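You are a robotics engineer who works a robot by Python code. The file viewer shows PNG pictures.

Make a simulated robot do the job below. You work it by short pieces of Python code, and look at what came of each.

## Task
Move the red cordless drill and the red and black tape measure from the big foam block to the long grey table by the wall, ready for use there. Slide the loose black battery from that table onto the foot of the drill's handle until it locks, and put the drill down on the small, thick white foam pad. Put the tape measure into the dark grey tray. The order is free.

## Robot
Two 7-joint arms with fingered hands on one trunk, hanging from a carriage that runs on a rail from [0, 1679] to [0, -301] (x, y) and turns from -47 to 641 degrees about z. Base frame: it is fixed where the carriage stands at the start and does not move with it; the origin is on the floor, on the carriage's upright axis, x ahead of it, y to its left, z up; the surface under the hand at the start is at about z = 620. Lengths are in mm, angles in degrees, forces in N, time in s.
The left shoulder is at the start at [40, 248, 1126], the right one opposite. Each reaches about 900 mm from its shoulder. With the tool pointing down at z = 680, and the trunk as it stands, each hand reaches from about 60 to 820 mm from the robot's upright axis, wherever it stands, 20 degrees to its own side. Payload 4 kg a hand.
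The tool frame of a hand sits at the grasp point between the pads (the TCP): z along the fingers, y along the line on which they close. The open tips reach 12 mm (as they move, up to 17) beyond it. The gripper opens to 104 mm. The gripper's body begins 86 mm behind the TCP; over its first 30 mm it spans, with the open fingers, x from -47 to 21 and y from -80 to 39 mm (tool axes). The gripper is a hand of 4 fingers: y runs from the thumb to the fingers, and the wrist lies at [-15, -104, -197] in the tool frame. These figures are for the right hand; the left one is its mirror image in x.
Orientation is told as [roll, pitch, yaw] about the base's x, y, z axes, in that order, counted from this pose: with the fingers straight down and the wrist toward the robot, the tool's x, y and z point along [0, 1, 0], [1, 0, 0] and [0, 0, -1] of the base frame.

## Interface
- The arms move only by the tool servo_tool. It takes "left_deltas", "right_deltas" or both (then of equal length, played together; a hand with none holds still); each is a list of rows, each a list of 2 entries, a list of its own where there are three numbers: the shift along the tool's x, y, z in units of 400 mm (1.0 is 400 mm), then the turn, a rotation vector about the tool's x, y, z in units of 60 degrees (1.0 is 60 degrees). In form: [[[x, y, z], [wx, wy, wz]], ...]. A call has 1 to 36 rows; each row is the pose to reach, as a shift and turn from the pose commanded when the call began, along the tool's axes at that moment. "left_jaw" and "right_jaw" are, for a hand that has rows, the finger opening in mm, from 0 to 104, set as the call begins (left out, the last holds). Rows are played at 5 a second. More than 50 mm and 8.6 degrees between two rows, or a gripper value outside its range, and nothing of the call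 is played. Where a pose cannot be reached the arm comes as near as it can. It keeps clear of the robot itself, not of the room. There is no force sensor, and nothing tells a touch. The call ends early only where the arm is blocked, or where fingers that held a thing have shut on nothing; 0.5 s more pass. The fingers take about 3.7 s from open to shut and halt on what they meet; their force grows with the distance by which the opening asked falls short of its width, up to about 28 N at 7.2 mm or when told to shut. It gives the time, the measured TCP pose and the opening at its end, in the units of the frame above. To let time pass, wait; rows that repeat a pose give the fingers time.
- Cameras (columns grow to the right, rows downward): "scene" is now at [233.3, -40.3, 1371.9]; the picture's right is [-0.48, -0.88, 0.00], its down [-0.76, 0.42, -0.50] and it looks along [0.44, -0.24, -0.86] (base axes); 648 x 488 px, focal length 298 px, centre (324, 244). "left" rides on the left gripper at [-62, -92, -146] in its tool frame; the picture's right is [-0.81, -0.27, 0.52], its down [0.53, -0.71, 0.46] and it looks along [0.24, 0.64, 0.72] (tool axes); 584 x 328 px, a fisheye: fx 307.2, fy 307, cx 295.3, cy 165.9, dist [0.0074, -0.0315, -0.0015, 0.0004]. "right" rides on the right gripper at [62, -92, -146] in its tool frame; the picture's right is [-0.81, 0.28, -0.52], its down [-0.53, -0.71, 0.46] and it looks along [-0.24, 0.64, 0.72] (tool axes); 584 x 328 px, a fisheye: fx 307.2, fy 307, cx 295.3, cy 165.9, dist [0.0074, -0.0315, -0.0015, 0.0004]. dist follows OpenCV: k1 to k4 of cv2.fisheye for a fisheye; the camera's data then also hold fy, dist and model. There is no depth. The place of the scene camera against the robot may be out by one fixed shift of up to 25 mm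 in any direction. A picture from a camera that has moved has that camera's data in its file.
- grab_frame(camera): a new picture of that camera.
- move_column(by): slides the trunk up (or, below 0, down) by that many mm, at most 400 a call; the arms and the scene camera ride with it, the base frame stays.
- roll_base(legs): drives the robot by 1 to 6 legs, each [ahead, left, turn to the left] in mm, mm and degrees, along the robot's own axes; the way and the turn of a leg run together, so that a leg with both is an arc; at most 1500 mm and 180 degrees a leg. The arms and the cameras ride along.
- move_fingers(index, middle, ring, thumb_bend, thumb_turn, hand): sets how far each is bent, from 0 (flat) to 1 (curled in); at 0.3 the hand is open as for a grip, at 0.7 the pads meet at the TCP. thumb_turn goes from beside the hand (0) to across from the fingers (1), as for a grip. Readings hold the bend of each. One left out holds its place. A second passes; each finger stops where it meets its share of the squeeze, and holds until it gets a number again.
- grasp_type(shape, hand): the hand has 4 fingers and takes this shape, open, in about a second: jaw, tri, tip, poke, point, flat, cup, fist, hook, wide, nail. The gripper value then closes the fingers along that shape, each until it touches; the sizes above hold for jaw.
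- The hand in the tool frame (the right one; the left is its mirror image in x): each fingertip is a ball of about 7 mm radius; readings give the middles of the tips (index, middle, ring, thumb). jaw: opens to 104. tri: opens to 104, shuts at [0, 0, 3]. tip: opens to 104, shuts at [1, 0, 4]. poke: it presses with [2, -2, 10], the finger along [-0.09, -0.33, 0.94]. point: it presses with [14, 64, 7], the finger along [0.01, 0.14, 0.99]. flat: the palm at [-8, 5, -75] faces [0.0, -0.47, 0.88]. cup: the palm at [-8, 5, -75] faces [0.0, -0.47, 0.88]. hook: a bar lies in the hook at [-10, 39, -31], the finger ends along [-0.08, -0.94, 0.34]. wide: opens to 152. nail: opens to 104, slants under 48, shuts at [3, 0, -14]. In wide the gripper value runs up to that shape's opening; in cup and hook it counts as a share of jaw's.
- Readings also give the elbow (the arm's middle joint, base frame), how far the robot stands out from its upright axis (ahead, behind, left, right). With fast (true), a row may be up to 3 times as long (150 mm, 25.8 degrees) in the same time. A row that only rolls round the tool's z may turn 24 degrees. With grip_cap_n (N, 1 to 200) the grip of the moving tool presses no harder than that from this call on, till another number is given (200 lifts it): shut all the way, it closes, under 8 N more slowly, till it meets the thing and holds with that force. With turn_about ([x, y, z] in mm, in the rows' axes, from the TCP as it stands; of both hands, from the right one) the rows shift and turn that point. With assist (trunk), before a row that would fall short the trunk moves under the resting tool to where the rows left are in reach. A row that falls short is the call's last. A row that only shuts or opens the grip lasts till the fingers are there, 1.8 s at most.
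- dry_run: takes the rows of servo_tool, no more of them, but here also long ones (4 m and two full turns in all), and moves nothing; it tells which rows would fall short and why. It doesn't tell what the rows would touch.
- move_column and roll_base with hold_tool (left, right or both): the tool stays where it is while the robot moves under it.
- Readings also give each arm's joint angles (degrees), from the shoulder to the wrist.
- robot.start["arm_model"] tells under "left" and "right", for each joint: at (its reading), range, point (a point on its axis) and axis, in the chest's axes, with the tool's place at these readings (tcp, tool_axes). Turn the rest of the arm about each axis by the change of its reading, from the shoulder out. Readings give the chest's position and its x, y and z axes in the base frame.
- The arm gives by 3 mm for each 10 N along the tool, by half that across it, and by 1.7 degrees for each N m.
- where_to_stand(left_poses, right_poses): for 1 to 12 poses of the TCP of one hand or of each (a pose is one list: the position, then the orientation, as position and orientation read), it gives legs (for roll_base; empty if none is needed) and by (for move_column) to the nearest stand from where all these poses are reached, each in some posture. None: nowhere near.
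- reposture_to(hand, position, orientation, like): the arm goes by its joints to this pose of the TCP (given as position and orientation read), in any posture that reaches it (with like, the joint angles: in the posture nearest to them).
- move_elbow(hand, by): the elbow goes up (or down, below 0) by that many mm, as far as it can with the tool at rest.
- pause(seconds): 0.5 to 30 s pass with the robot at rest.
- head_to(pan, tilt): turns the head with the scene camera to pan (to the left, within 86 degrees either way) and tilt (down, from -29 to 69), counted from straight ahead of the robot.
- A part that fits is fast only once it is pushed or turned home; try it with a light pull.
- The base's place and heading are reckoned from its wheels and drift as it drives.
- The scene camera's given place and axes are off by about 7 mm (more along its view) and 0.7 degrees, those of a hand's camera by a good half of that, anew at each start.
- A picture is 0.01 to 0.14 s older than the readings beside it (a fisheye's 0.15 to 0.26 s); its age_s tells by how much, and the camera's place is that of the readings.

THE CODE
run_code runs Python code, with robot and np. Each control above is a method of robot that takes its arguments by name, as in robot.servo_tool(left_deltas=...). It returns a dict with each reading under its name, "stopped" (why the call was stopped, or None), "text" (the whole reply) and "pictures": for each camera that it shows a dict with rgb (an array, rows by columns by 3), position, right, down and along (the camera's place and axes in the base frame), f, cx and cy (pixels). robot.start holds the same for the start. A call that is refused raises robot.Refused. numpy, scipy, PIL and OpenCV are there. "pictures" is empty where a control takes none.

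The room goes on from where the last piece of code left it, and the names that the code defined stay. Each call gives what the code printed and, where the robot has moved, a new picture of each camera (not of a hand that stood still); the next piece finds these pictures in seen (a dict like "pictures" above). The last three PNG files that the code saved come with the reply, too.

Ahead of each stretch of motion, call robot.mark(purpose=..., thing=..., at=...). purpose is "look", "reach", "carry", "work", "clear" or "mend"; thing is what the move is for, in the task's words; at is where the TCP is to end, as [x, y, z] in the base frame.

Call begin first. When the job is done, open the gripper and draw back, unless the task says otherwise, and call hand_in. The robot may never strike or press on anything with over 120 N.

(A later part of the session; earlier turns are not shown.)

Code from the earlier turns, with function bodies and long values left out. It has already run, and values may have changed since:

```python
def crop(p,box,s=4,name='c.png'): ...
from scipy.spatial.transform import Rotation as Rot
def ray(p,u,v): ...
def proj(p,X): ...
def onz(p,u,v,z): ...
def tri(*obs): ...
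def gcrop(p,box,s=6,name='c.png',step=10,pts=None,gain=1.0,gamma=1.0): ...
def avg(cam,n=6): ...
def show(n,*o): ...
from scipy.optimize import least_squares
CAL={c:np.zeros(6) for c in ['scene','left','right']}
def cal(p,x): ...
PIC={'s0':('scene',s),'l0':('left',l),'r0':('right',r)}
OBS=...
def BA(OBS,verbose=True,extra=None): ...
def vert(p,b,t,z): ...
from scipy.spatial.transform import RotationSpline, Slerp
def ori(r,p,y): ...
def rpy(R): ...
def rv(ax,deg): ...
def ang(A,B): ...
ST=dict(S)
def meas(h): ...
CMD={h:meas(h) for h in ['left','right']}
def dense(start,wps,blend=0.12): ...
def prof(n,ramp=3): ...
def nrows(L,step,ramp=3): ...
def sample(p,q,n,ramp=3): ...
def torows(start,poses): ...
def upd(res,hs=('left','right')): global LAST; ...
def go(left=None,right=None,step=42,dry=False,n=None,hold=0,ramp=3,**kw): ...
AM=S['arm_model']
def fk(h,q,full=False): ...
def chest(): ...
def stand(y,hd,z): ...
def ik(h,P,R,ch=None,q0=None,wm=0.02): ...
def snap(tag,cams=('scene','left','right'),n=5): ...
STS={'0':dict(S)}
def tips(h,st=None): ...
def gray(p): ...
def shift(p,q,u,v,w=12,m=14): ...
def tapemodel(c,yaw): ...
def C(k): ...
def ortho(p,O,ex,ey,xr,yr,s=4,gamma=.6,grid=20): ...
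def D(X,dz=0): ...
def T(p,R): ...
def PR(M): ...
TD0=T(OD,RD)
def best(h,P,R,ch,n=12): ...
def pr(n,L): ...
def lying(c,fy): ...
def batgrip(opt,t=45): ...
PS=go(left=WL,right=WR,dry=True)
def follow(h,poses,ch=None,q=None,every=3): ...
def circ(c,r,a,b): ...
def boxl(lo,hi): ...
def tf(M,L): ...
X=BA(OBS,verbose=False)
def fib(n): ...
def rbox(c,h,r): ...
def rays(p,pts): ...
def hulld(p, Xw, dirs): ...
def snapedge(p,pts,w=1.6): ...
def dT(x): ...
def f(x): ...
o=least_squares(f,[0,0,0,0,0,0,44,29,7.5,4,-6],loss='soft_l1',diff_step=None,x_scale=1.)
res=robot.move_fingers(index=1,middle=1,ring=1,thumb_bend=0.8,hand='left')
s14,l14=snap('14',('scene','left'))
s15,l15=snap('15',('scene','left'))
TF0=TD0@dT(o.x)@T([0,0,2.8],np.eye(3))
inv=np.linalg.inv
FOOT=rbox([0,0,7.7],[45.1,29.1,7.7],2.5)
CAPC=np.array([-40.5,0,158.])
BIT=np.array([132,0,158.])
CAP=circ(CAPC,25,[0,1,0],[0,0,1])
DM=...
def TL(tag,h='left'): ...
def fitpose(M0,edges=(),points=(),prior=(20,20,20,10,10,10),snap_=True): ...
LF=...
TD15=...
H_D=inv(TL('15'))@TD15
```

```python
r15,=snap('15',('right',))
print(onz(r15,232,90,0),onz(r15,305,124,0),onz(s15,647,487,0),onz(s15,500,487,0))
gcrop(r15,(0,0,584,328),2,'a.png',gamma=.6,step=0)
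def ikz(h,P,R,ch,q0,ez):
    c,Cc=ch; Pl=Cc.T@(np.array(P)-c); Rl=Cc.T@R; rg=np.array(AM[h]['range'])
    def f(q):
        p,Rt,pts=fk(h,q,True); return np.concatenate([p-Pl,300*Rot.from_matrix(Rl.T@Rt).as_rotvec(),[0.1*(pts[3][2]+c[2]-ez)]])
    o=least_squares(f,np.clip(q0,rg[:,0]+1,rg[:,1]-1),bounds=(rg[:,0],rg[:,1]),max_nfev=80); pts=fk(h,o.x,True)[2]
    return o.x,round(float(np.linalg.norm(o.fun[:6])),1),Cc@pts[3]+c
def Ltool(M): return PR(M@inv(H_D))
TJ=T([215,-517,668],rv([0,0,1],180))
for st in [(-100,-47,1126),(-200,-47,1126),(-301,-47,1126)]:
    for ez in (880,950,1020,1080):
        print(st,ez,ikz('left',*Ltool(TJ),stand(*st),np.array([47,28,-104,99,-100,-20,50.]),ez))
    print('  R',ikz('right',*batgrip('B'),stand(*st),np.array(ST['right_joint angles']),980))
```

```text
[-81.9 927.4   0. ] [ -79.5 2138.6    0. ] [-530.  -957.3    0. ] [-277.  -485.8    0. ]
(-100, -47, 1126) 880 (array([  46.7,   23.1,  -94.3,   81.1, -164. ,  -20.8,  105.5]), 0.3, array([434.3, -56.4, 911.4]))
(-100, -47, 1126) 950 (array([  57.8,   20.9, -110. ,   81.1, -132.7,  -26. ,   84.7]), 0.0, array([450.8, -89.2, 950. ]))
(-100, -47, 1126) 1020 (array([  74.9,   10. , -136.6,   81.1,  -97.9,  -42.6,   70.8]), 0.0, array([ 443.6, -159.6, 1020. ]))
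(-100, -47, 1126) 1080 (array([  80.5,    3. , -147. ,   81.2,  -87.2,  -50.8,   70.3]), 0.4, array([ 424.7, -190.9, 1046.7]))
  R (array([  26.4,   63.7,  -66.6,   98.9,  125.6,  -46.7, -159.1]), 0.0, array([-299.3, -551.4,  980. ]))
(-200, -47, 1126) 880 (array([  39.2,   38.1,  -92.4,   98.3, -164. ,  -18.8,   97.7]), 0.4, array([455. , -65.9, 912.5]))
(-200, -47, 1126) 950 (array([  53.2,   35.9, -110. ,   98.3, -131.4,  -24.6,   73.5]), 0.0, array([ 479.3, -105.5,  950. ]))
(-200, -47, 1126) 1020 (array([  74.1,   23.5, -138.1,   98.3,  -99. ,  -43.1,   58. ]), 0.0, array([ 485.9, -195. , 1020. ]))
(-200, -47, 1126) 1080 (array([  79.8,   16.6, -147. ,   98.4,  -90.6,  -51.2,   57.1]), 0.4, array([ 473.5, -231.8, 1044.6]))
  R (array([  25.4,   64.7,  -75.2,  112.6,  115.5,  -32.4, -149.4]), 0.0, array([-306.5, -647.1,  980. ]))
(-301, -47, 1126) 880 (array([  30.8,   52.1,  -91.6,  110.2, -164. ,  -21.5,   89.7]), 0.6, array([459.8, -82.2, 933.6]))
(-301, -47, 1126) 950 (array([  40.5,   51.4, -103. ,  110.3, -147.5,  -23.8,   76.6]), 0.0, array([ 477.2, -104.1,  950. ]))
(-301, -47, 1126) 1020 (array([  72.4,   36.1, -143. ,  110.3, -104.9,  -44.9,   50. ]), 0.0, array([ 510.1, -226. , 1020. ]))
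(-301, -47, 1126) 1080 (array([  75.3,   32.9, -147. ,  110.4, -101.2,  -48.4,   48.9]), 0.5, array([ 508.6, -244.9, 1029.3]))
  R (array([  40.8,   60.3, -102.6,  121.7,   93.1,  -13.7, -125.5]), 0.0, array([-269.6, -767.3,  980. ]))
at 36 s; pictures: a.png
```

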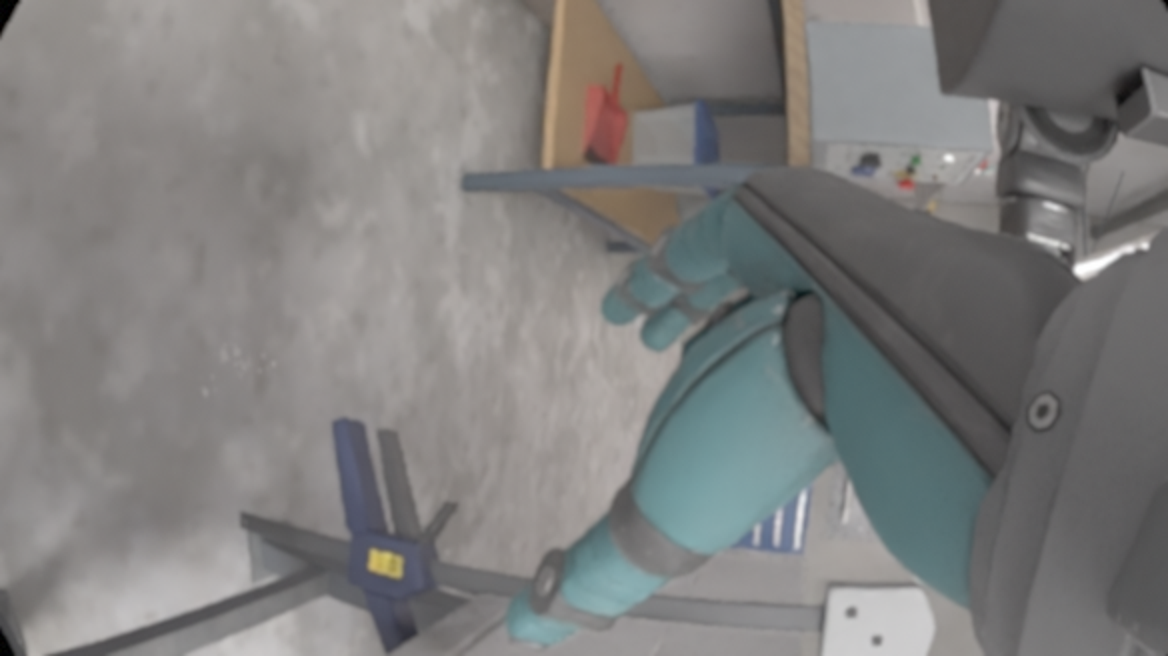

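```python
chF=stand(-301,-47,1126); ch0=stand(0,0,1126)
TPRE=T([260,-517,715],rv([0,0,1],180))
qF=ikz('left',*Ltool(TPRE),chF,np.array([60,40,-125,110,-110,-35,60.]),1020); print(qF)
q1=ik('left',[690,10,1060],CMD['left'][1],ch0)['q']; print(q1)
for a in np.linspace(0,1,9):
    q=q1*(1-a)+qF[0]*a; p,R,pts=fk('left',q,True); Mw=T(chF[0],chF[1])@T(p,R)@H_D
    print(round(a,2),'rel',p+[0,0,1126],'world',Mw[:3,3],'f',np.round(Mw[:3,0],2).tolist(),'u',np.round(Mw[:3,2],2).tolist(),'elb',chF[1]@pts[3]+chF[0])
print(ang(chF[1]@CMD['left'][1],Ltool(TPRE)[1]))
# straight turn
pA=(chF[0]*[1,1,0]+chF[1]@np.array([690,10,1060.]),chF[1]@CMD['left'][1])
d=dense(pA,[Ltool(TPRE)]); ps=sample(d[0],d[1],25)
follow('left',ps,chF,q1)
print([np.round((T(*x)@H_D)[2,2],2) for x in ps])
```

```text
(array([  63.7,   55.2, -121.6,  115.7, -134.3,  -29.1,   73.6]), 0.0, array([ 514.3, -120. , 1020. ]))
[104.7   7.6 -92.   60.8  68.4 -83.2  68.6]
0.0 rel [ 690.   10. 1060.] world [ 472.5 -844.  1090.1] f [0.97, -0.26, -0.03] u [0.26, 0.96, -0.07] elb [ 432.9 -383.1 1207.4]
0.12 rel [ 750.6   78.8 1035.5] world [ 550.5 -839.3 1063.1] f [0.89, -0.3, 0.35] u [0.32, 0.95, -0.0] elb [ 459.9 -362.5 1176.5]
0.25 rel [ 782.   118.4 1022.1] world [ 586.6 -831.5 1040.1] f [0.65, -0.4, 0.64] u [0.42, 0.9, 0.13] elb [ 482.2 -337.4 1145.4]
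0.38 rel [ 782.7  124.6 1004.6] world [ 580.6 -820.1 1007.8] f [0.31, -0.52, 0.79] u [0.52, 0.79, 0.32] elb [ 499.5 -308.  1115.4]
0.5 rel [751.1 104.8 972.5] world [ 539.7 -798.3  959.1] f [-0.09, -0.61, 0.79] u [0.56, 0.63, 0.54] elb [ 511.7 -274.9 1087.6]
0.62 rel [686.9  73.2 923.7] world [ 475.4 -757.7  895.7] f [-0.46, -0.6, 0.66] u [0.52, 0.42, 0.74] elb [ 519.  -238.7 1063.2]
0.75 rel [593.8  44.5 865.1] world [ 400.4 -694.1  826.5] f [-0.76, -0.47, 0.45] u [0.4, 0.21, 0.89] elb [ 521.6 -200.2 1043.3]
0.88 rel [480.3  28.7 807.6] world [ 326.1 -610.5  763.1] f [-0.94, -0.26, 0.22] u [0.21, 0.06, 0.97] elb [ 519.9 -160.3 1028.7]
1.0 rel [359.   28.2 761.9] world [ 260. -517.  715.] f [-1.0, 0.0, 0.0] u [-0.0, -0.0, 1.0] elb [ 514.3 -120.  1020. ]
171.16969342346692
0 [ 475.4 -795.8 1056.5] [104.5   8.9 -92.2  64.   66.9 -82.7  69.2] 0.0 31.9 elb [ 438.2 -378.1 1206.3] wr [ 391.6 -724.9 1251.3]
3 [ 451.6 -767.3 1023.1] [100.4  18.2 -92.9  88.3  49.8 -80.9  71.4] 0.0 34.1 elb [ 474.9 -340.6 1181.9] wr [ 343.  -667.7 1191.3]
6 [ 423.4 -733.5  983.5] [ 84.5  26.2 -86.3 108.4  22.1 -82.5  61.7] 0.0 32.5 elb [ 500.5 -303.7 1099. ] wr [ 303.8 -596.3 1113.5]
9 [ 395.2 -699.7  943.9] [ 35.4  22.4 -53.2 121.5 -13.2 -70.4  18.1] 0.0 22.5 elb [ 415.1 -234.1  884.5] wr [ 286.1 -526.5 1034. ]
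12 [ 367.  -665.9  904.4] [ 18.9  31.1 -50.9 127.5 -22.7 -45.6   5.5] 0.0 16.5 elb [ 393.  -142.6  857.8] wr [ 288.2 -463.9  959. ]
15 [ 338.8 -632.2  864.8] [ 11.1  42.3 -52.3 127.3 -38.3 -21.8   6.8] 0.0 16.7 elb [401.6 -73.9 878. ] wr [ 305.5 -413.   894.1]
18 [ 310.6 -598.4  825.2] [  0.5  45.8 -45.8 123.3  -6.4   3.8 -44.1] 0.0 20.7 elb [384.1 -30.  884.4] wr [ 330.8 -376.4  843.2]
21 [ 282.4 -564.6  785.7] [  6.7  53.5 -55.1 118.3 -21.4  18.5 -43.2] 0.0 25.7 elb [417.5 -24.4 916.1] wr [ 355.8 -354.5  808. ]
24 [ 265.5 -544.3  761.9] [  7.3  54.5 -56.3 115.7 -35.7  26.1 -40.3] 0.0 28.3 elb [421.  -22.9 920.7] wr [ 367.3 -347.8  794.3]
[np.float64(-0.06), np.float64(-0.05), np.float64(-0.03), np.float64(0.0), np.float64(0.04), np.float64(0.09), np.float64(0.14), np.float64(0.2), np.float64(0.26), np.float64(0.33), np.float64(0.4), np.float64(0.47), np.float64(0.54), np.float64(0.61), np.float64(0.68), np.float64(0.74), np.float64(0.8), np.float64(0.85), np.float64(0.9), np.float64(0.93), np.float64(0.96), np.float64(0.98), np.float64(1.0), np.float64(1.0), np.float64(1.0)]
at 36 s; pictures: none, as the robot has not moved
```

```python
def minnorm(h,poses,ch,q,every=4,W=np.ones(7),sub=3):
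    c,Cc=ch; q=np.array(q,float)
    for i,(P,R) in enumerate(poses):
        Pl=Cc.T@(P-c); Rl=Cc.T@R
        for it in range(sub):
            def e(q): p,Rt=fk(h,q); return np.concatenate([Pl-p,300*Rot.from_matrix(Rl@Rt.T).as_rotvec()])
            e0=e(q); J=np.stack([(e0-e(q+np.eye(7)[k]*.01))/.01 for k in range(7)],1)
            q=q+W*(J.T@np.linalg.solve(J*W@J.T+0.01*np.eye(6),e0))
        if i%every==0 or i==len(poses)-1: print(i,P,q,'elb',Cc@fk(h,q,True)[2][3]+c)
    return q
minnorm('right',PS['right'],ch0,STS['9']['right_joint angles'],every=50)
go(left=[([728,32,985],CMD['left'][1]),([680,10,1060],CMD['left'][1])],step=32)
print(ST['left_fingertips'],ST['stands out'])
l16,=snap('16',('left',)); print(shift(l15,l16,185,280,18,20),shift(l15,l16,380,205,18,20))
minnorm('left',ps,chF,ST['left_joint angles'])
```

```text
0 [ 581.2 -606.7  670.8] [ 33.1  58.7 -40.8  54.   84.5 -37.3 -22.7] elb [ 161.  -515.1  983.1]
24 [ 325.7 -208.   830. ] [  17.7   92.7  -46.5  131.5  135.6  -45.  -147.9] elb [  62.4 -573.5 1125.6]
t 38.3 stopped None chest [0.5, -0.3, 1129.6] [-0.4, 1.7, 0.1]
left [680.8, 9.5, 1060.0] [-0.2, 0.0, 14.8] open 14.2 bend [0.71, 0.71, 0.67, 0.66, 1.0] q [94.1, 7.8, -74.6, 64.3, 52.0, -91.9, 65.8] elbow [362.7, 261.3, 1163.7] err [ 0.8 -0.5  0. ] 0.23
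[[-5.5, 8.8, -0.4], [9.6, 5.9, 0.3], [27.9, 13.3, -1.7], [-0.4, -18.6, 3.9]] [728.0, 94.0, 341.0, 642.0]
[0.4, 0.3, 0.97] [-0.6, -0.7, 0.92]
0 [ 475.4 -795.8 1056.5] [ 94.3   7.8 -75.2  64.   51.2 -90.8  64.4] elb [ 440.3 -388.1 1158.2]
4 [ 442.2 -756.  1009.9] [ 90.7  20.9 -84.8  95.8  36.6 -84.7  65.9] elb [ 486.8 -331.  1132.5]
8 [ 404.6 -711.   957.1] [ 88.6  30.8 -99.3 117.9  10.5 -76.8  64.7] elb [ 511.8 -280.4 1113.7]
12 [ 367.  -665.9  904.4] [  85.9   37.9 -116.6  127.5  -24.   -67.7   61.6] elb [ 523.8 -237.9 1093. ]
16 [ 329.4 -620.9  851.6] [  84.3   42.3 -132.5  126.3  -60.1  -57.8   60.3] elb [ 528.1 -207.6 1079.8]
20 [ 291.8 -575.8  798.9] [  85.7   41.1 -145.5  119.9  -90.   -51.9   60. ] elb [ 528.  -209.7 1081.5]
24 [ 265.5 -544.3  761.9] [  87.5   37.  -152.8  115.7 -104.2  -49.1   56.1] elb [ 525.  -230.1 1087.2]
at 38 s; pictures: scene, left
```

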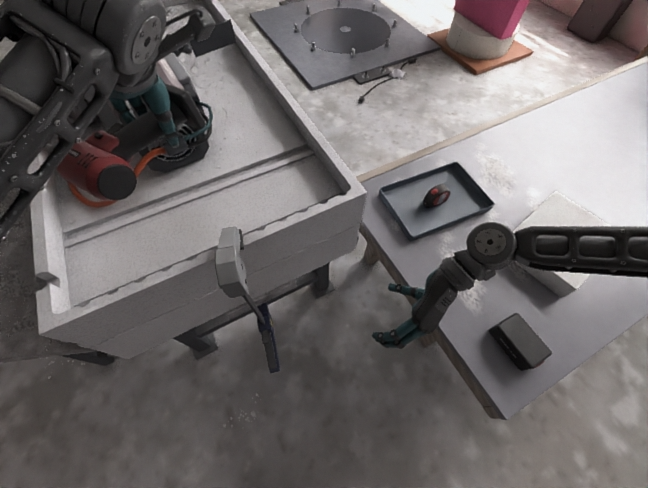

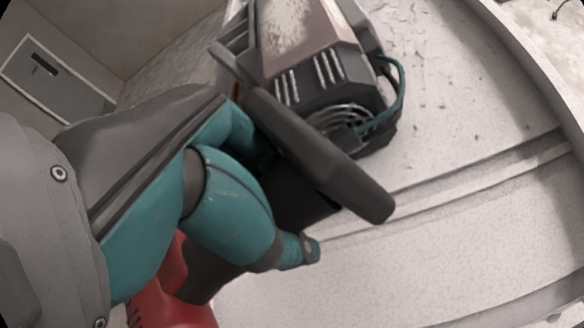

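```python
def basemove(fn,**kw):
    b0=ST['robot x, y, heading']
    res=fn(**kw); upd(res,[])
    for h in CMD: CMD[h]=meas(h)
    upd(res); return res
res=basemove(robot.roll_base,legs=[[0,-295,0],[0,0,-46]])
print(res['text'][:200])
s17,l17,r17=snap('17')
gcrop(s17,(0,0,648,488),2,'a.png',gamma=.7,step=0,pts=[[X['tray1']],[X['tray2']],[X['blockR']],[X['tcorner']]])
```

```text
t 42.8 stopped None chest [0.0, -295.8, 1129.6] [-1.5, -294.8, -45.6]
t 42.8 stopped None chest [0.0, -295.8, 1129.6] [-1.5, -294.8, -45.6]
left [482.4, -774.9, 1059.6] [-0.2, 0.3, -30.5] open 14.2 bend [0.71, 0.71, 0.67, 0.66, 1.0] q [94.1, 7.6, -74.5, 64.0, 52.2, -92.2, 65.6] elbow [441.4, -370.7, 1161.1] err [0. 0. 0.] 0.0
right [65.9, -685.4, 790.0] [-44.9, 0.1, 91.4] open 95.0 bend [0.33, 0.33, 0.33, 0.34, 0.98] q [38.5, 90.1, -73.2, 126.1, 135.4, -44.8, -154.9] elbow [-362.4, -744.4, 1115.5] err [0. 0. 0.] 0.0
t: 42.8
left_position: [482.4, -774.9, 1059.6]
left_orientation: [-0.2, 0.3, -30.5]
left_opening: 14.2
left_shape: fingers
left_bend: [0.71, 0.71, 0.67, 0.66, 1.0]
left_fingertips: [[-5.5, 8.8, -0.4],
at 43 s; pictures: scene, right, left, a.png
```

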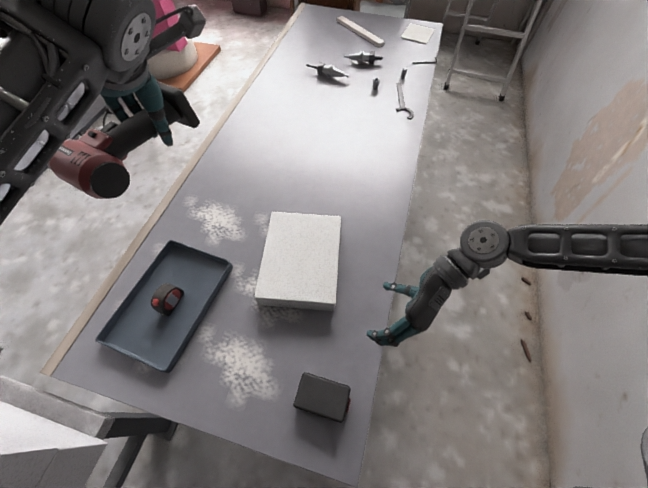

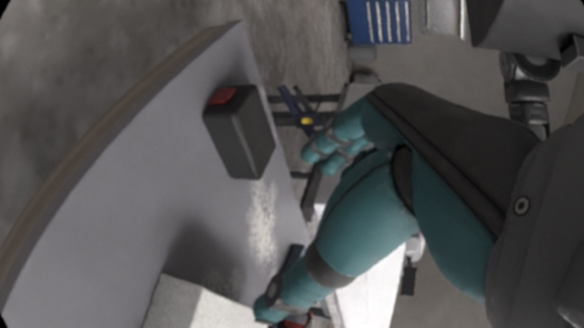

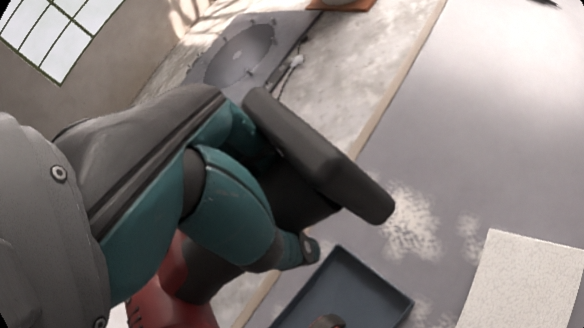

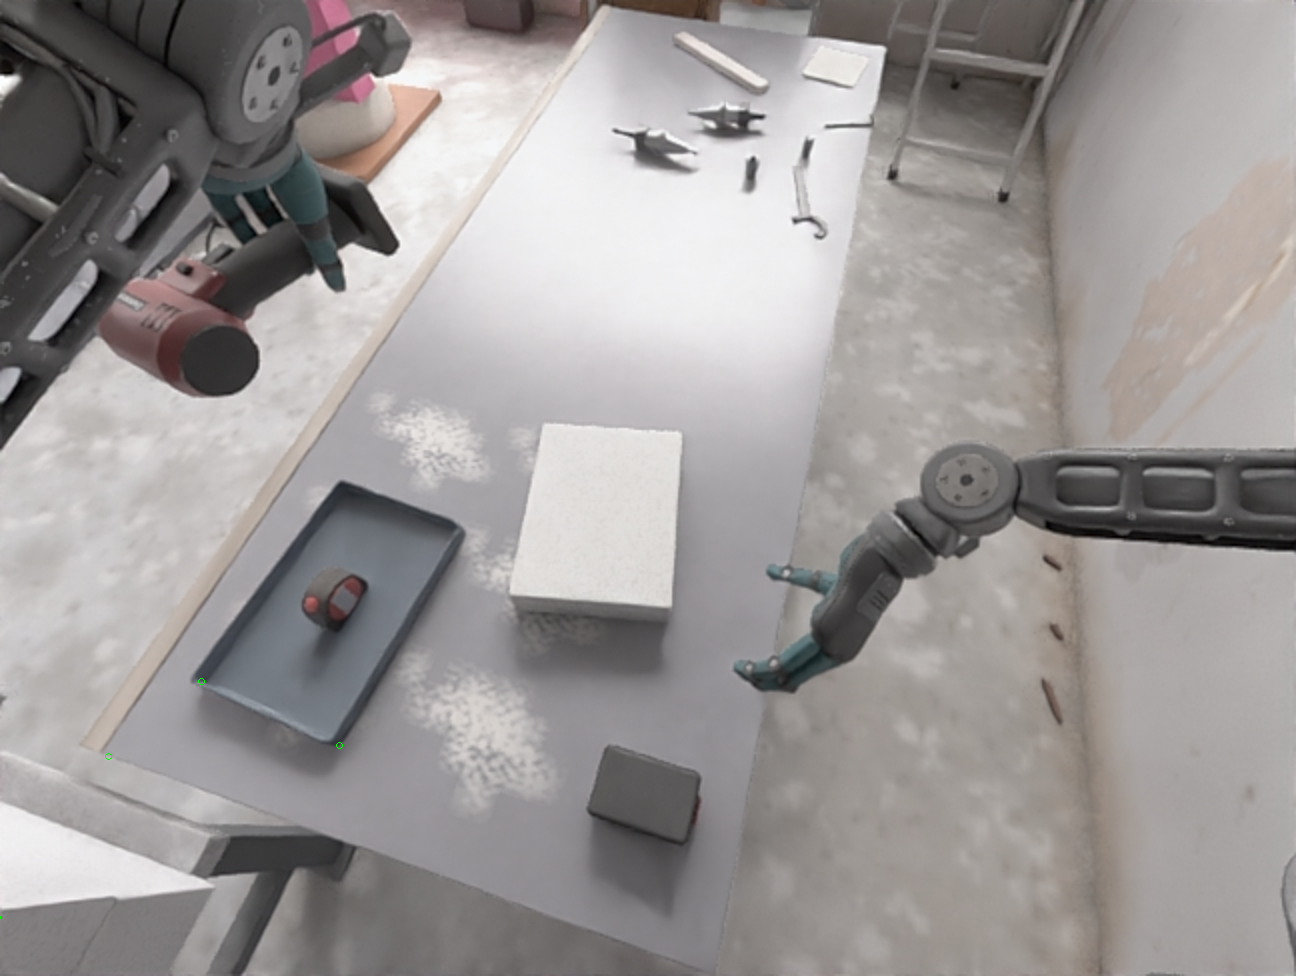

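```python
print('wall',onz(s17,547,400,0),onz(s17,532,200,0))
gcrop(r17,(190,70,290,190),10,'a.png',gamma=.5)
gcrop(s17,(280,360,365,435),13,'b.png',gamma=.6)
gcrop(s17,(40,60,220,210),7,'c.png',gamma=.6,pts=tf(TL('17')@H_D,DM)+[[t] for t in tips('left')])
```

```text
wall [-728.2 -786.2    0. ] [ -722.5 -1862.1     0. ]
at 43 s; pictures: a.png, b.png, c.png
```

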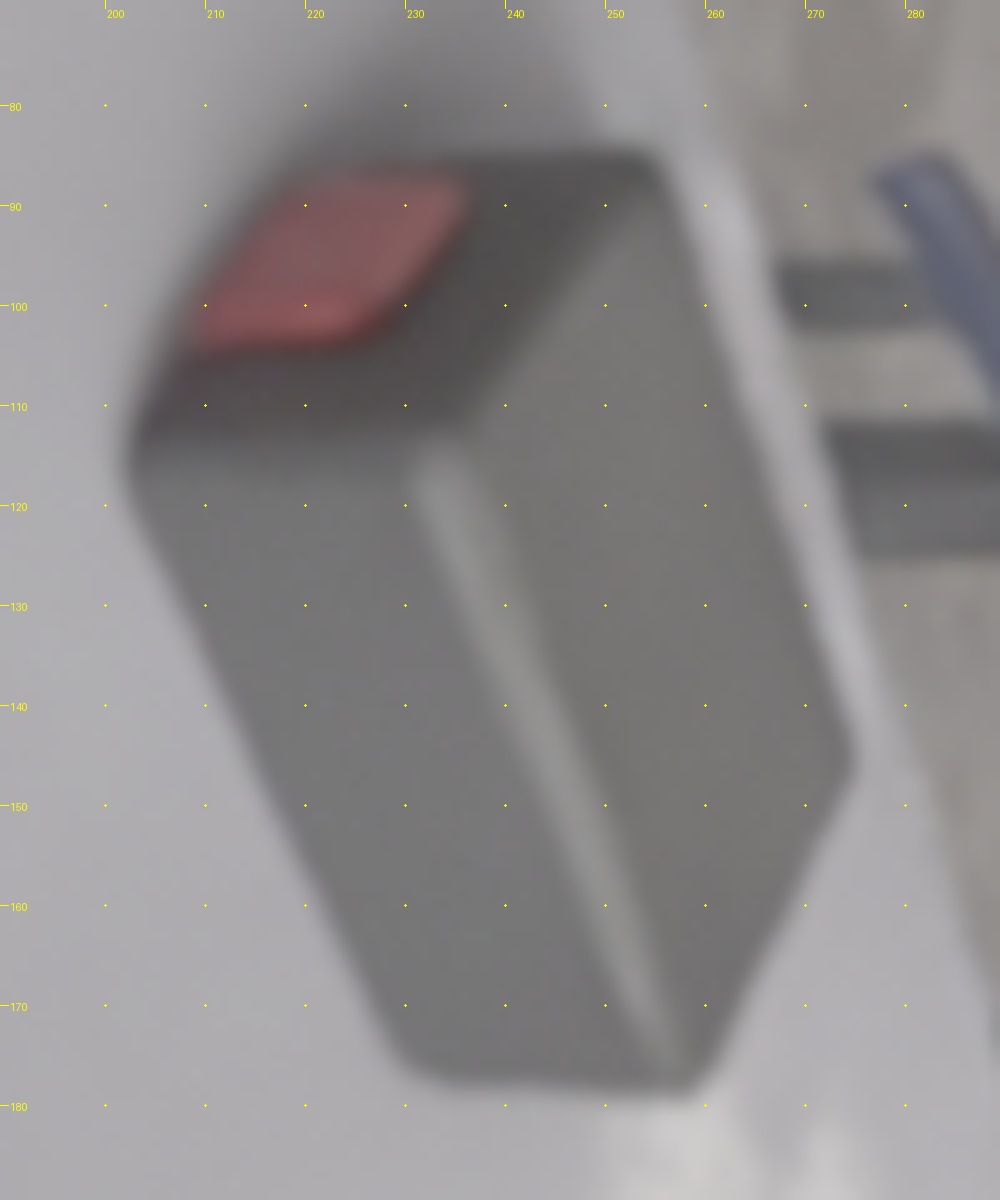

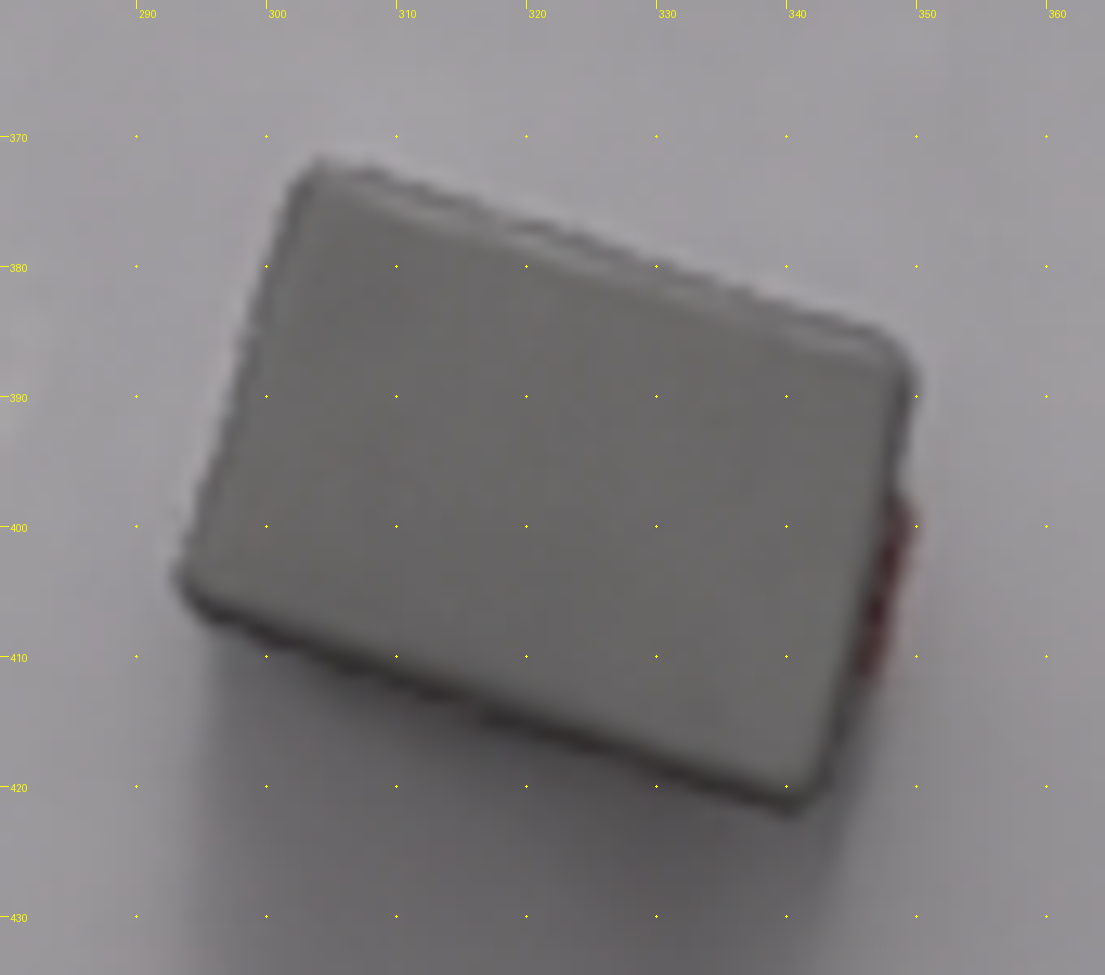

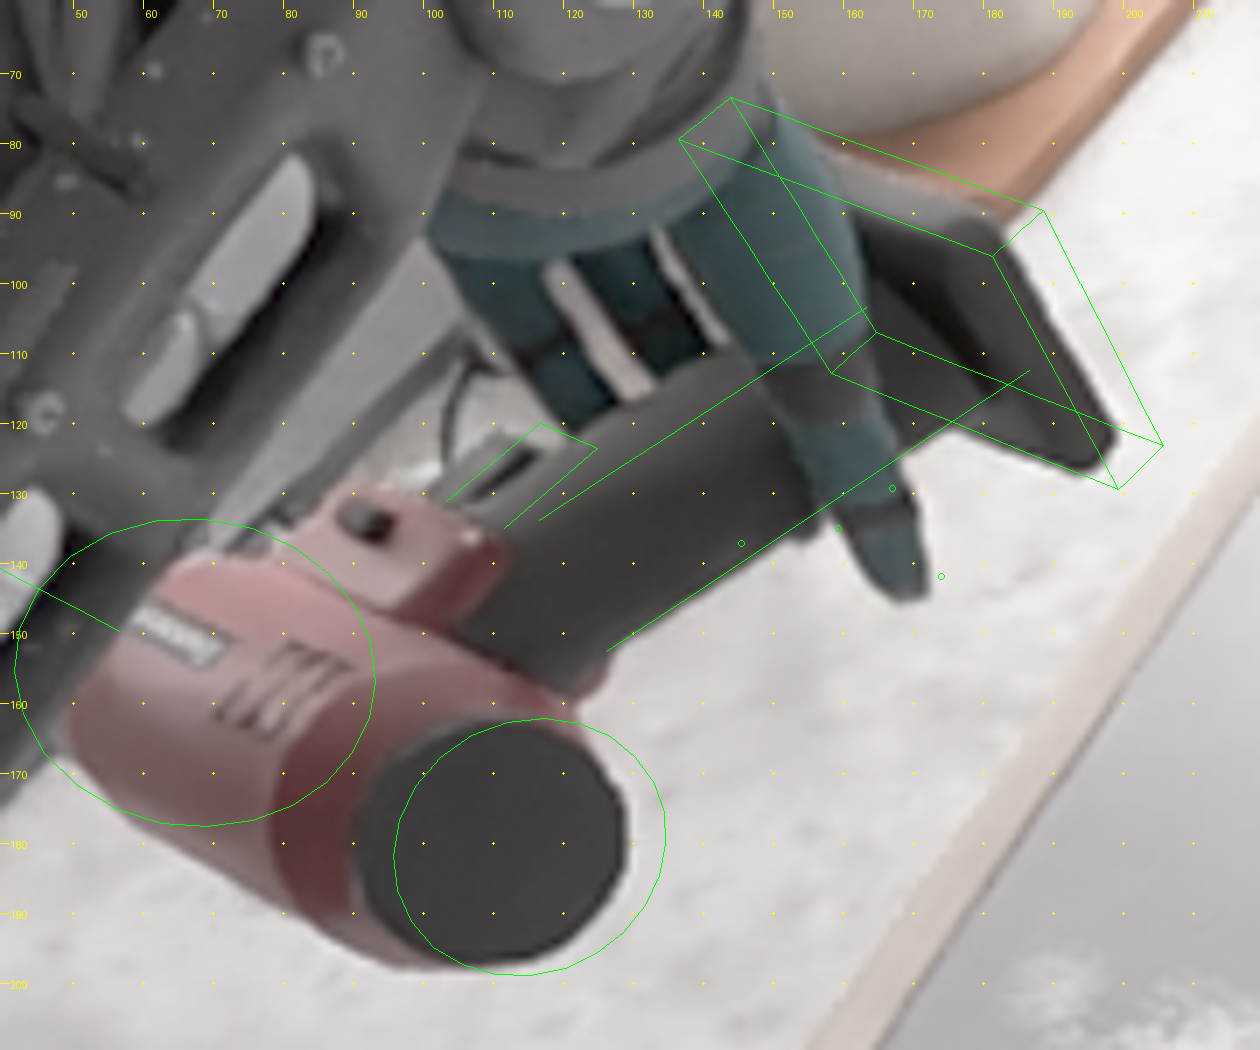

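```python
gcrop(l17,(300,200,584,328),5,'a.png',gamma=1.2)
gcrop(s17,(90,200,350,380),5,'b.png',gamma=1.2)
gcrop(r17,(120,0,320,328),4,'c.png',gamma=.8)
```

```text
at 43 s; pictures: a.png, b.png, c.png
```

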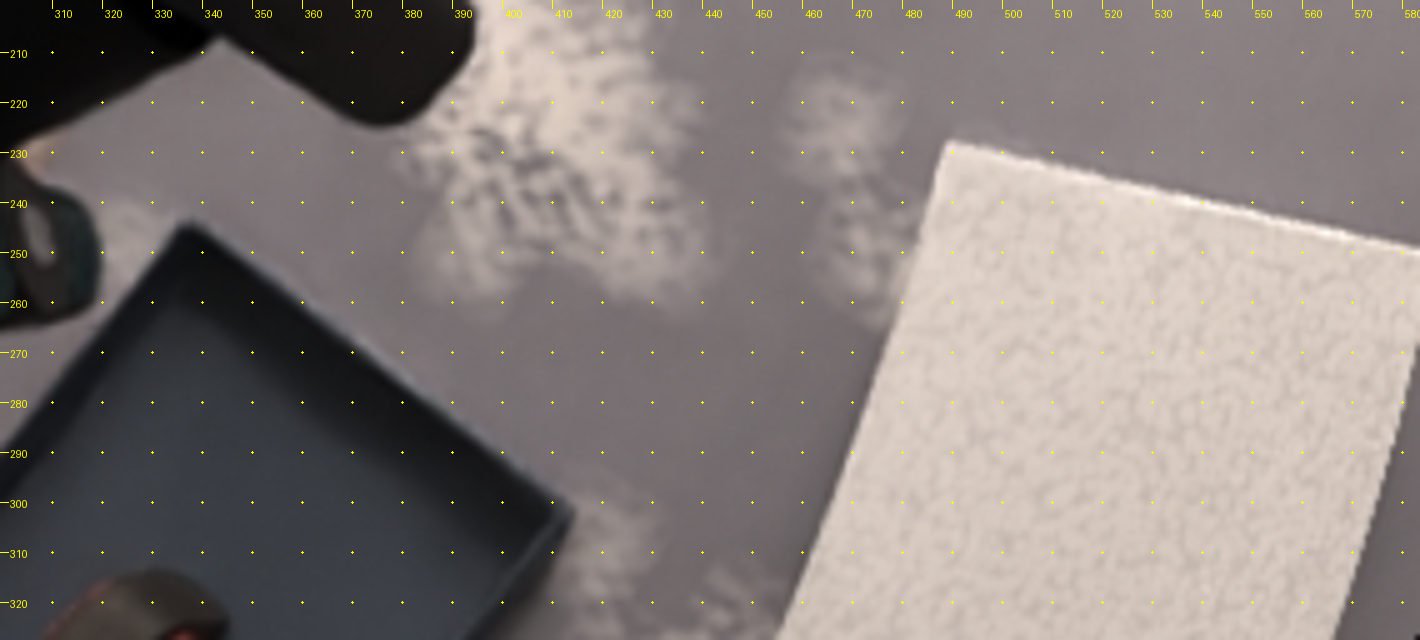

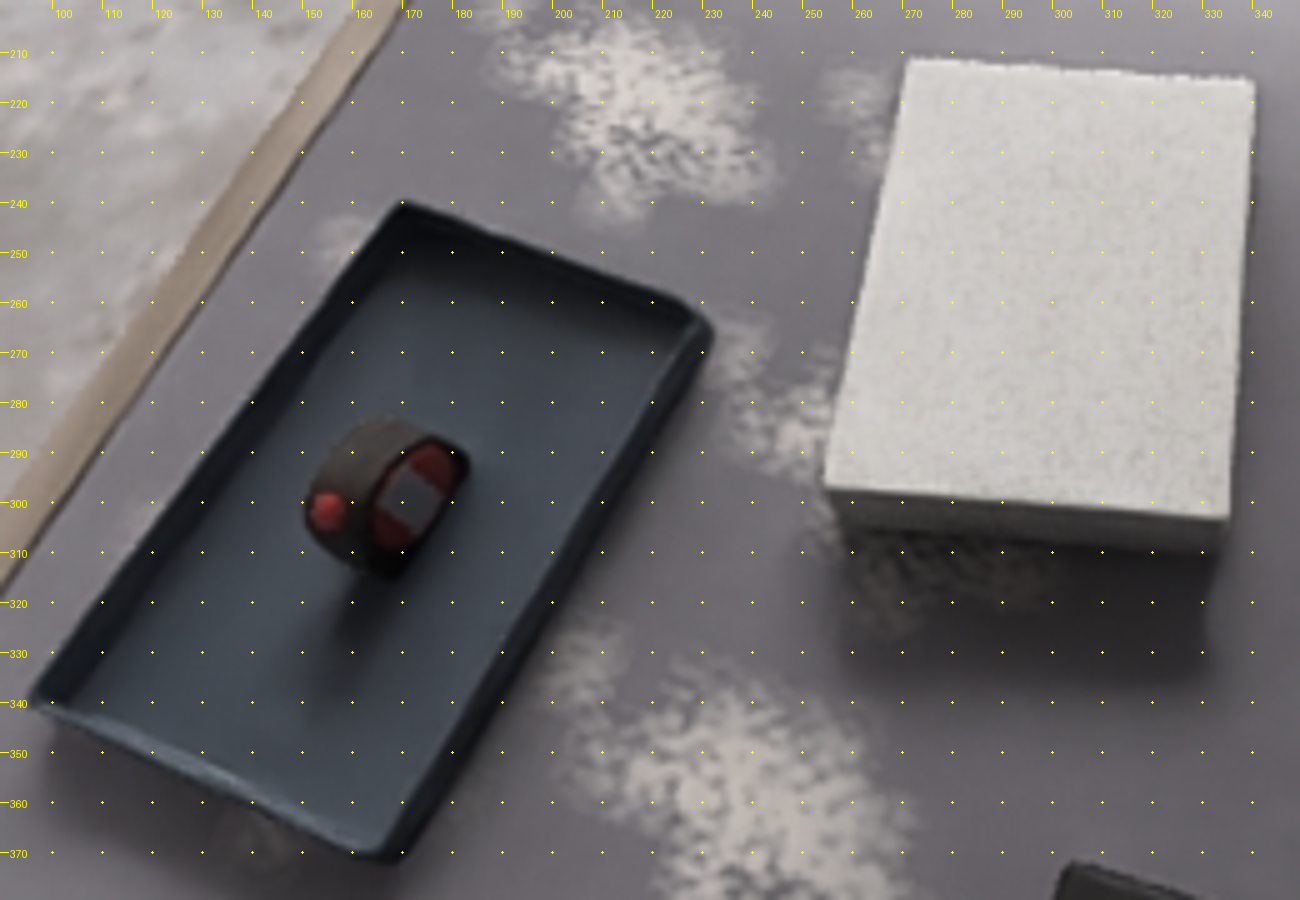

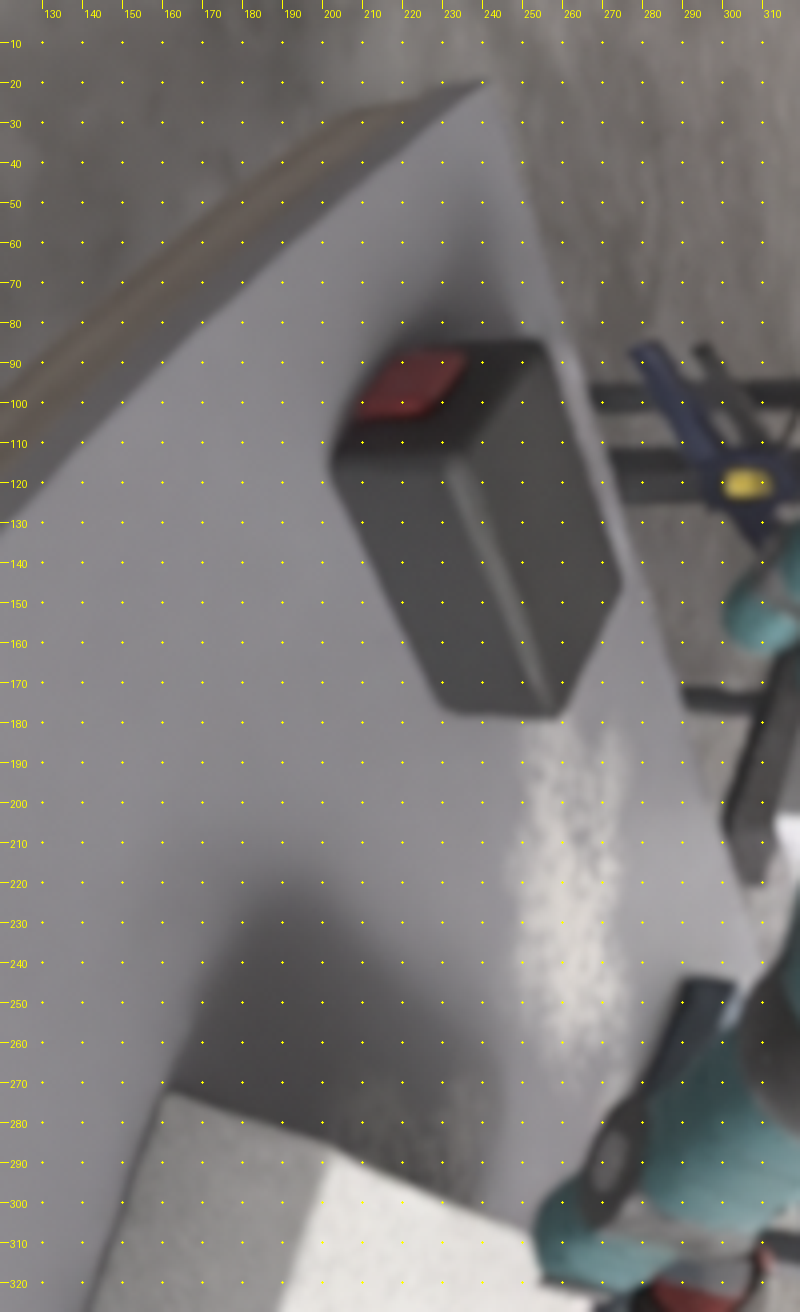

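```python
OBS['tray1']+=[('s17',96,339.5)]; OBS['tray2']+=[('s17',167,371)]
OBS['tray3']=[('s17',231.5,263),('l17',414,301.5),('s0',494,203)]
OBS['tray4']=[('s17',170,240),('l17',337,244),('s0',457,161)]
OBS['pad1']=[('s17',254.5,296.5),('s0',508,237)]
OBS['pad2']=[('s17',335.5,303),('s0',578,289),('r17',202,286)]
OBS['pad3']=[('s17',340.5,215.5),('s0',625,232.5)]
OBS['pad4']=[('s17',271,211),('s0',556,189.5),('l17',489,227.5)]
OBS['pad2b']=[('s0',562,297),('r17',160.5,271.5)]
OBS['tc2']=[('s0',507,420),('r17',241.5,19.5)]
OBS['tcorner']+=[('s17',51,377)]
SW=np.zeros(3)
def calw(c,p,x,sw):
    q=cal(p,x)
    if c=='scene': q['position']=q['position']+sw
    return q
def C(k): c,p=PIC[k]; return calw(c,p,CAL[c],SW)
def snap(tag,cams=('scene','left','right'),n=5):
    for c in cams: PIC[c[0]+tag]=(c,avg(c,n))
    STS[tag]=dict(ST); return [C(c[0]+tag) for c in cams]
def BA2(OBS):
    global SW
    names=list(OBS); cams=['scene','left','right']; keys={k for n in names for k,_,_ in OBS[n]}
    X0=[tri(*[(C(k),u,v) for k,u,v in OBS[n]])[0] for n in names]
    x0=np.concatenate([CAL[c] for c in cams]+[SW,np.zeros(3)]+X0)
    sig=np.array([4,4,7,.5,.5,.5]+[2.5,2.5,3,.3,.3,.3]*2+[13,13,13,2,3,.4])
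    def cams_(x):
        P={}
        for k in keys:
            c,p=PIC[k]; i=cams.index(c); q=calw(c,p,x[6*i:6*i+6],x[18:21])
            if int(k[1:])<17:
                R=rv([0,0,1],x[23]); q['position']=R@q['position']+[x[21],x[22],0]
                for a in ('right','down','along'): q[a]=R@q[a]
            P[k]=q
        return P
    def f(x):
        P=cams_(x); res=[x[:24]/sig]
        for i,n in enumerate(names):
            for k,u,v in OBS[n]: res.append((proj(P[k],x[24+3*i:27+3*i])[0]-[u,v])/0.8)
        return np.concatenate(res)
    o=least_squares(f,x0,loss='soft_l1'); x=o.x; P=cams_(x)
    for i,c in enumerate(cams): CAL[c]=x[6*i:6*i+6]; print(c,np.round(CAL[c],2).tolist())
    SW=x[18:21]; print(SW,np.round(x[21:24],2).tolist())
    out={n:x[24+3*i:27+3*i] for i,n in enumerate(names)}
    for n in names: print(n,out[n],[np.round(proj(P[k],out[n])[0]-[u,v],1).tolist() for k,u,v in OBS[n]])
    return out
X=BA2(OBS)
BE={'r17':[(202,118),(210,137),(220,158),(228,174),(234,178),(247,178.5),(258,179.5),(264,170),(272,154),(275.5,145),(270,128),(262,104),(256,86),(248,84.5),(240,85)],
's17':[(301,375),(297.5,387),(294,398),(293,404),(297,408),(310,412.5),(325,417.5),(339,422.5),(343.5,419),(349.5,392),(349,386),(340,382),(322,376.5),(308,372)]}
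BD={k:rays(C(k),snapedge(PIC[k][1],v)) for k,v in BE.items()}
def f(x):
    M=T(x[:3],rv([0,0,1],x[3])); B=rbox([0,0,-x[6]],x[4:7],x[7])
    return np.concatenate([hulld(C(k),tf(M,[B])[0],BD[k]) for k in BD]+[[(x[7]-4)/2]])
ob=least_squares(f,[145,-520,665,180,55,35,23,4],loss='soft_l1'); print(np.round(ob.x,1).tolist(),ob.fun)
```

```text
scene [-1.29, 1.02, -2.29, -0.48, -0.13, -0.51]
left [-0.2, 0.16, 1.39, -0.12, -0.05, 0.34]
right [0.81, 2.24, -1.1, -0.15, -0.03, 0.1]
[-2.4 12.1  1.2] [-0.54, 0.48, 0.21]
dirbtn [723.3 114.7 880.6] [[-0.0, 0.4], [0.5, 0.3], [-0.1, 0.3], [-0.1, -0.3]]
cap [647.4 113.7 861.1] [[0.2, -0.1], [0.4, -0.6], [0.1, 0.6]]
tapebtn [ 654.4 -154.3  891.7] [[-0.1, -0.2], [-0.1, 0.2]]
label [699.1 146.9 890.4] [[0.0, -0.1], [-0.4, -0.3], [0.1, 0.2]]
bit [792.3 207.6 859.7] [[-0.0, 0.1], [-0.0, -0.1]]
blockR [ 552.5 -302.7  878. ] [[-0.1, -0.2], [-0.1, 0.2]]
blockRb [ 550.2 -301.3  624.3] [[0.2, 0.3], [0.1, -0.2]]
screw1 [486.4  -5.3 925.9] [[0.0, 0.1], [0.1, -0.1]]
screw2 [466.8   0.1 905.8] [[-0.1, -0.2], [-0.1, 0.2]]
clampend [361.4  49.1 439.8] [[0.6, 0.4], [-0.0, -0.4], [-0.3, -0.2]]
footplate [ 673.4 -322.9    3.5] [[-0.1, -0.2], [-0.1, 0.2]]
tray1 [ 694.  -473.9  646.5] [[-0.3, 0.2], [0.1, 0.0], [0.1, -0.3], [0.9, 0.0]]
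tray2 [ 500.9 -458.2  641.9] [[-0.1, 0.1], [0.0, -0.0], [0.0, 0.2], [-0.9, 0.0]]
blockL [551.3 335.9 875.6] [[-0.0, 0.1], [0.0, -0.1]]
tcorner [ 766.2 -371.   616.4] [[-0.0, 0.1], [-0.2, 0.2], [-0.3, -0.2]]
tapebtn7 [ 583.  -589.9  735.9] [[-0.0, 0.0], [-0.0, -0.1]]
plate [2119.9 -927.8   24.2] [[-0.0, 0.0], [0.0, -0.0]]
tray3 [ 476.8 -753.3  639.9] [[-0.2, -0.4], [-0.2, -0.0], [0.3, 1.4]]
tray4 [ 670.8 -766.6  648.3] [[-0.3, 0.0], [0.6, 0.2], [-0.2, -0.6]]
pad1 [ 364.3 -670.1  677. ] [[0.3, 0.2], [-0.1, -0.4]]
pad2 [ 169.7 -709.8  678.4] [[-0.1, -0.1], [0.0, 0.1], [0.0, 0.0]]
pad3 [ 222.3 -962.2  680.5] [[0.2, 0.1], [-0.1, -0.2]]
pad4 [ 419.4 -923.9  676.1] [[0.4, 0.2], [0.1, -0.2], [-0.2, -0.0]]
pad2b [ 169.4 -709.2  621.4] [[-0.0, 0.2], [0.0, 0.1]]
tc2 [  30.5 -374.5  618.9] [[-0.0, -0.0], [-0.0, -0.0]]
[144.6, -507.4, 668.6, 180.1, 54.9, 36.2, 24.2, 5.4] [-0.2  0.   0.1  0.1  0.1 -0.2 -0.2  0.4  0.1 -0.2  0.3  0.1 -0.6 -0.3
 -0.4  0.1 -0.1 -0.1 -0.1  0.1  0.6  0.3  0.   1.4  0.3 -0.4 -0.1  0.4
  0.4  0.7]
at 43 s; pictures: none, as the robot has not moved
```

```python
TB=T(ob.x[:3],rv([0,0,1],180)); BAT=rbox([0,0,-24.2],[54.9,36.2,24.2],5.4); BM=boxl([-55,-36,-48.4],[55,36,0])
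RB=batgrip('B',60)[1]; PB=np.array([109,-507.4,637.5])
TPRE=T([262,-507.4,690],rv([0,0,1],180))
pL,RL=Ltool(TPRE)
mid=Slerp([0,1],Rot.from_matrix([CMD['left'][1],RL]))(0.55).as_matrix()
WL=[([385,-690,905],mid),(pL,RL)]
WR=[([40,-535,725],RB),(PB-65*RB[:,2],RB)]
PS=go(left=WL,right=WR,step=34,dry=True)
chN=stand(-295.8,-45.6,1129.6)
minnorm('left',PS['left'],chN,ST['left_joint angles']); minnorm('right',PS['right'],chN,ST['right_joint angles'],every=10)
print([np.round((T(*x)@H_D)[2,2],2) for x in PS['left'][::4]])
```

```text
32 right hand would fall short: row 13, 14, 15, 16, 17, 18, 19, 20, 21, 22, 23, 24, 25, 26, 27, 28, 29, 30, 31, 32 (row 13: joint 3, 7 at its end (1 is at the shoulder); short by 9.0 mm and 1.0 degrees; another posture of the arm reaches the last pose; with assist the robot looks for a place from which the rows are in reach)
left fingertips at the last pose, as now bent (base frame): [[262.0, -534.0, 728.0], [260.0, -533.0, 744.0], [248.0, -530.0, 759.0], [287.0, -538.0, 743.0]]
right fingertips at the last pose, as now bent (base frame): [[55.0, -453.0, 663.0], [63.0, -453.0, 678.0], [68.0, -453.0, 694.0], [57.0, -564.0, 669.0]]
0 [ 480.8 -773.5 1057.1] [ 93.8   8.6 -75.   66.3  51.5 -92.   66. ] elb [ 445.7 -368.8 1159. ]
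4 [ 459.7 -755.1 1023.5] [ 91.1  17.2 -82.1  88.   40.9 -86.1  66. ] elb [ 476.3 -331.4 1139.9]
8 [ 435.7 -734.2  985.5] [ 89.4  24.6 -91.9 105.3  24.  -78.5  65. ] elb [ 497.2 -295.7 1125.4]
12 [ 411.8 -713.4  947.5] [  87.7   30.3 -103.1  115.9    1.7  -70.5   63.4] elb [ 510.  -264.9 1110.9]
16 [ 387.7 -692.1  909.3] [  85.6   34.9 -114.4  119.9  -24.2  -61.5   62.2] elb [ 517.7 -237.2 1095.2]
20 [ 353.9 -649.   860.6] [  82.5   39.4 -125.8  120.8  -54.1  -54.9   62.8] elb [ 522. -207. 1077.]
24 [ 318.7 -602.3  810.1] [  81.5   40.6 -136.8  117.3  -81.6  -51.4   64.2] elb [ 522.4 -195.5 1068.8]
28 [ 283.4 -555.7  759.6] [  82.    37.6 -146.7  112.2 -101.5  -50.4   61.5] elb [ 520.  -207.9 1066.9]
31 [ 267.5 -534.7  736.9] [  82.1   35.6 -150.4  110.1 -107.7  -49.4   58.3] elb [ 517.8 -217.8 1065.8]
0 [  65.6 -683.5  789.2] [  38.3   90.2  -73.4  126.5  135.4  -44.5 -155.2] elb [-364.4 -742.6 1113. ]
10 [  54.1 -616.7  760.3] [  31.5   90.8  -80.9  132.3  141.4  -31.  -173.7] elb [-369.2 -738.  1110. ]
20 [  43.  -547.9  728.7] [  22.7   86.1  -87.7  133.2  157.2  -20.8 -204.4] elb [-364.2 -738.5 1081.5]
30 [  52.3 -508.3  671.8] [  15.4   74.6  -87.8  125.2  164.1  -16.6 -218.4] elb [-344.9 -734.  1018.3]
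31 [  52.7 -507.4  670. ] [  15.2   74.3  -87.7  124.9  164.1  -16.5 -218.5] elb [-344.2 -733.7 1016.4]
[np.float64(-0.06), np.float64(-0.0), np.float64(0.14), np.float64(0.34), np.float64(0.55), np.float64(0.76), np.float64(0.91), np.float64(0.99)]
at 43 s; pictures: scene
```

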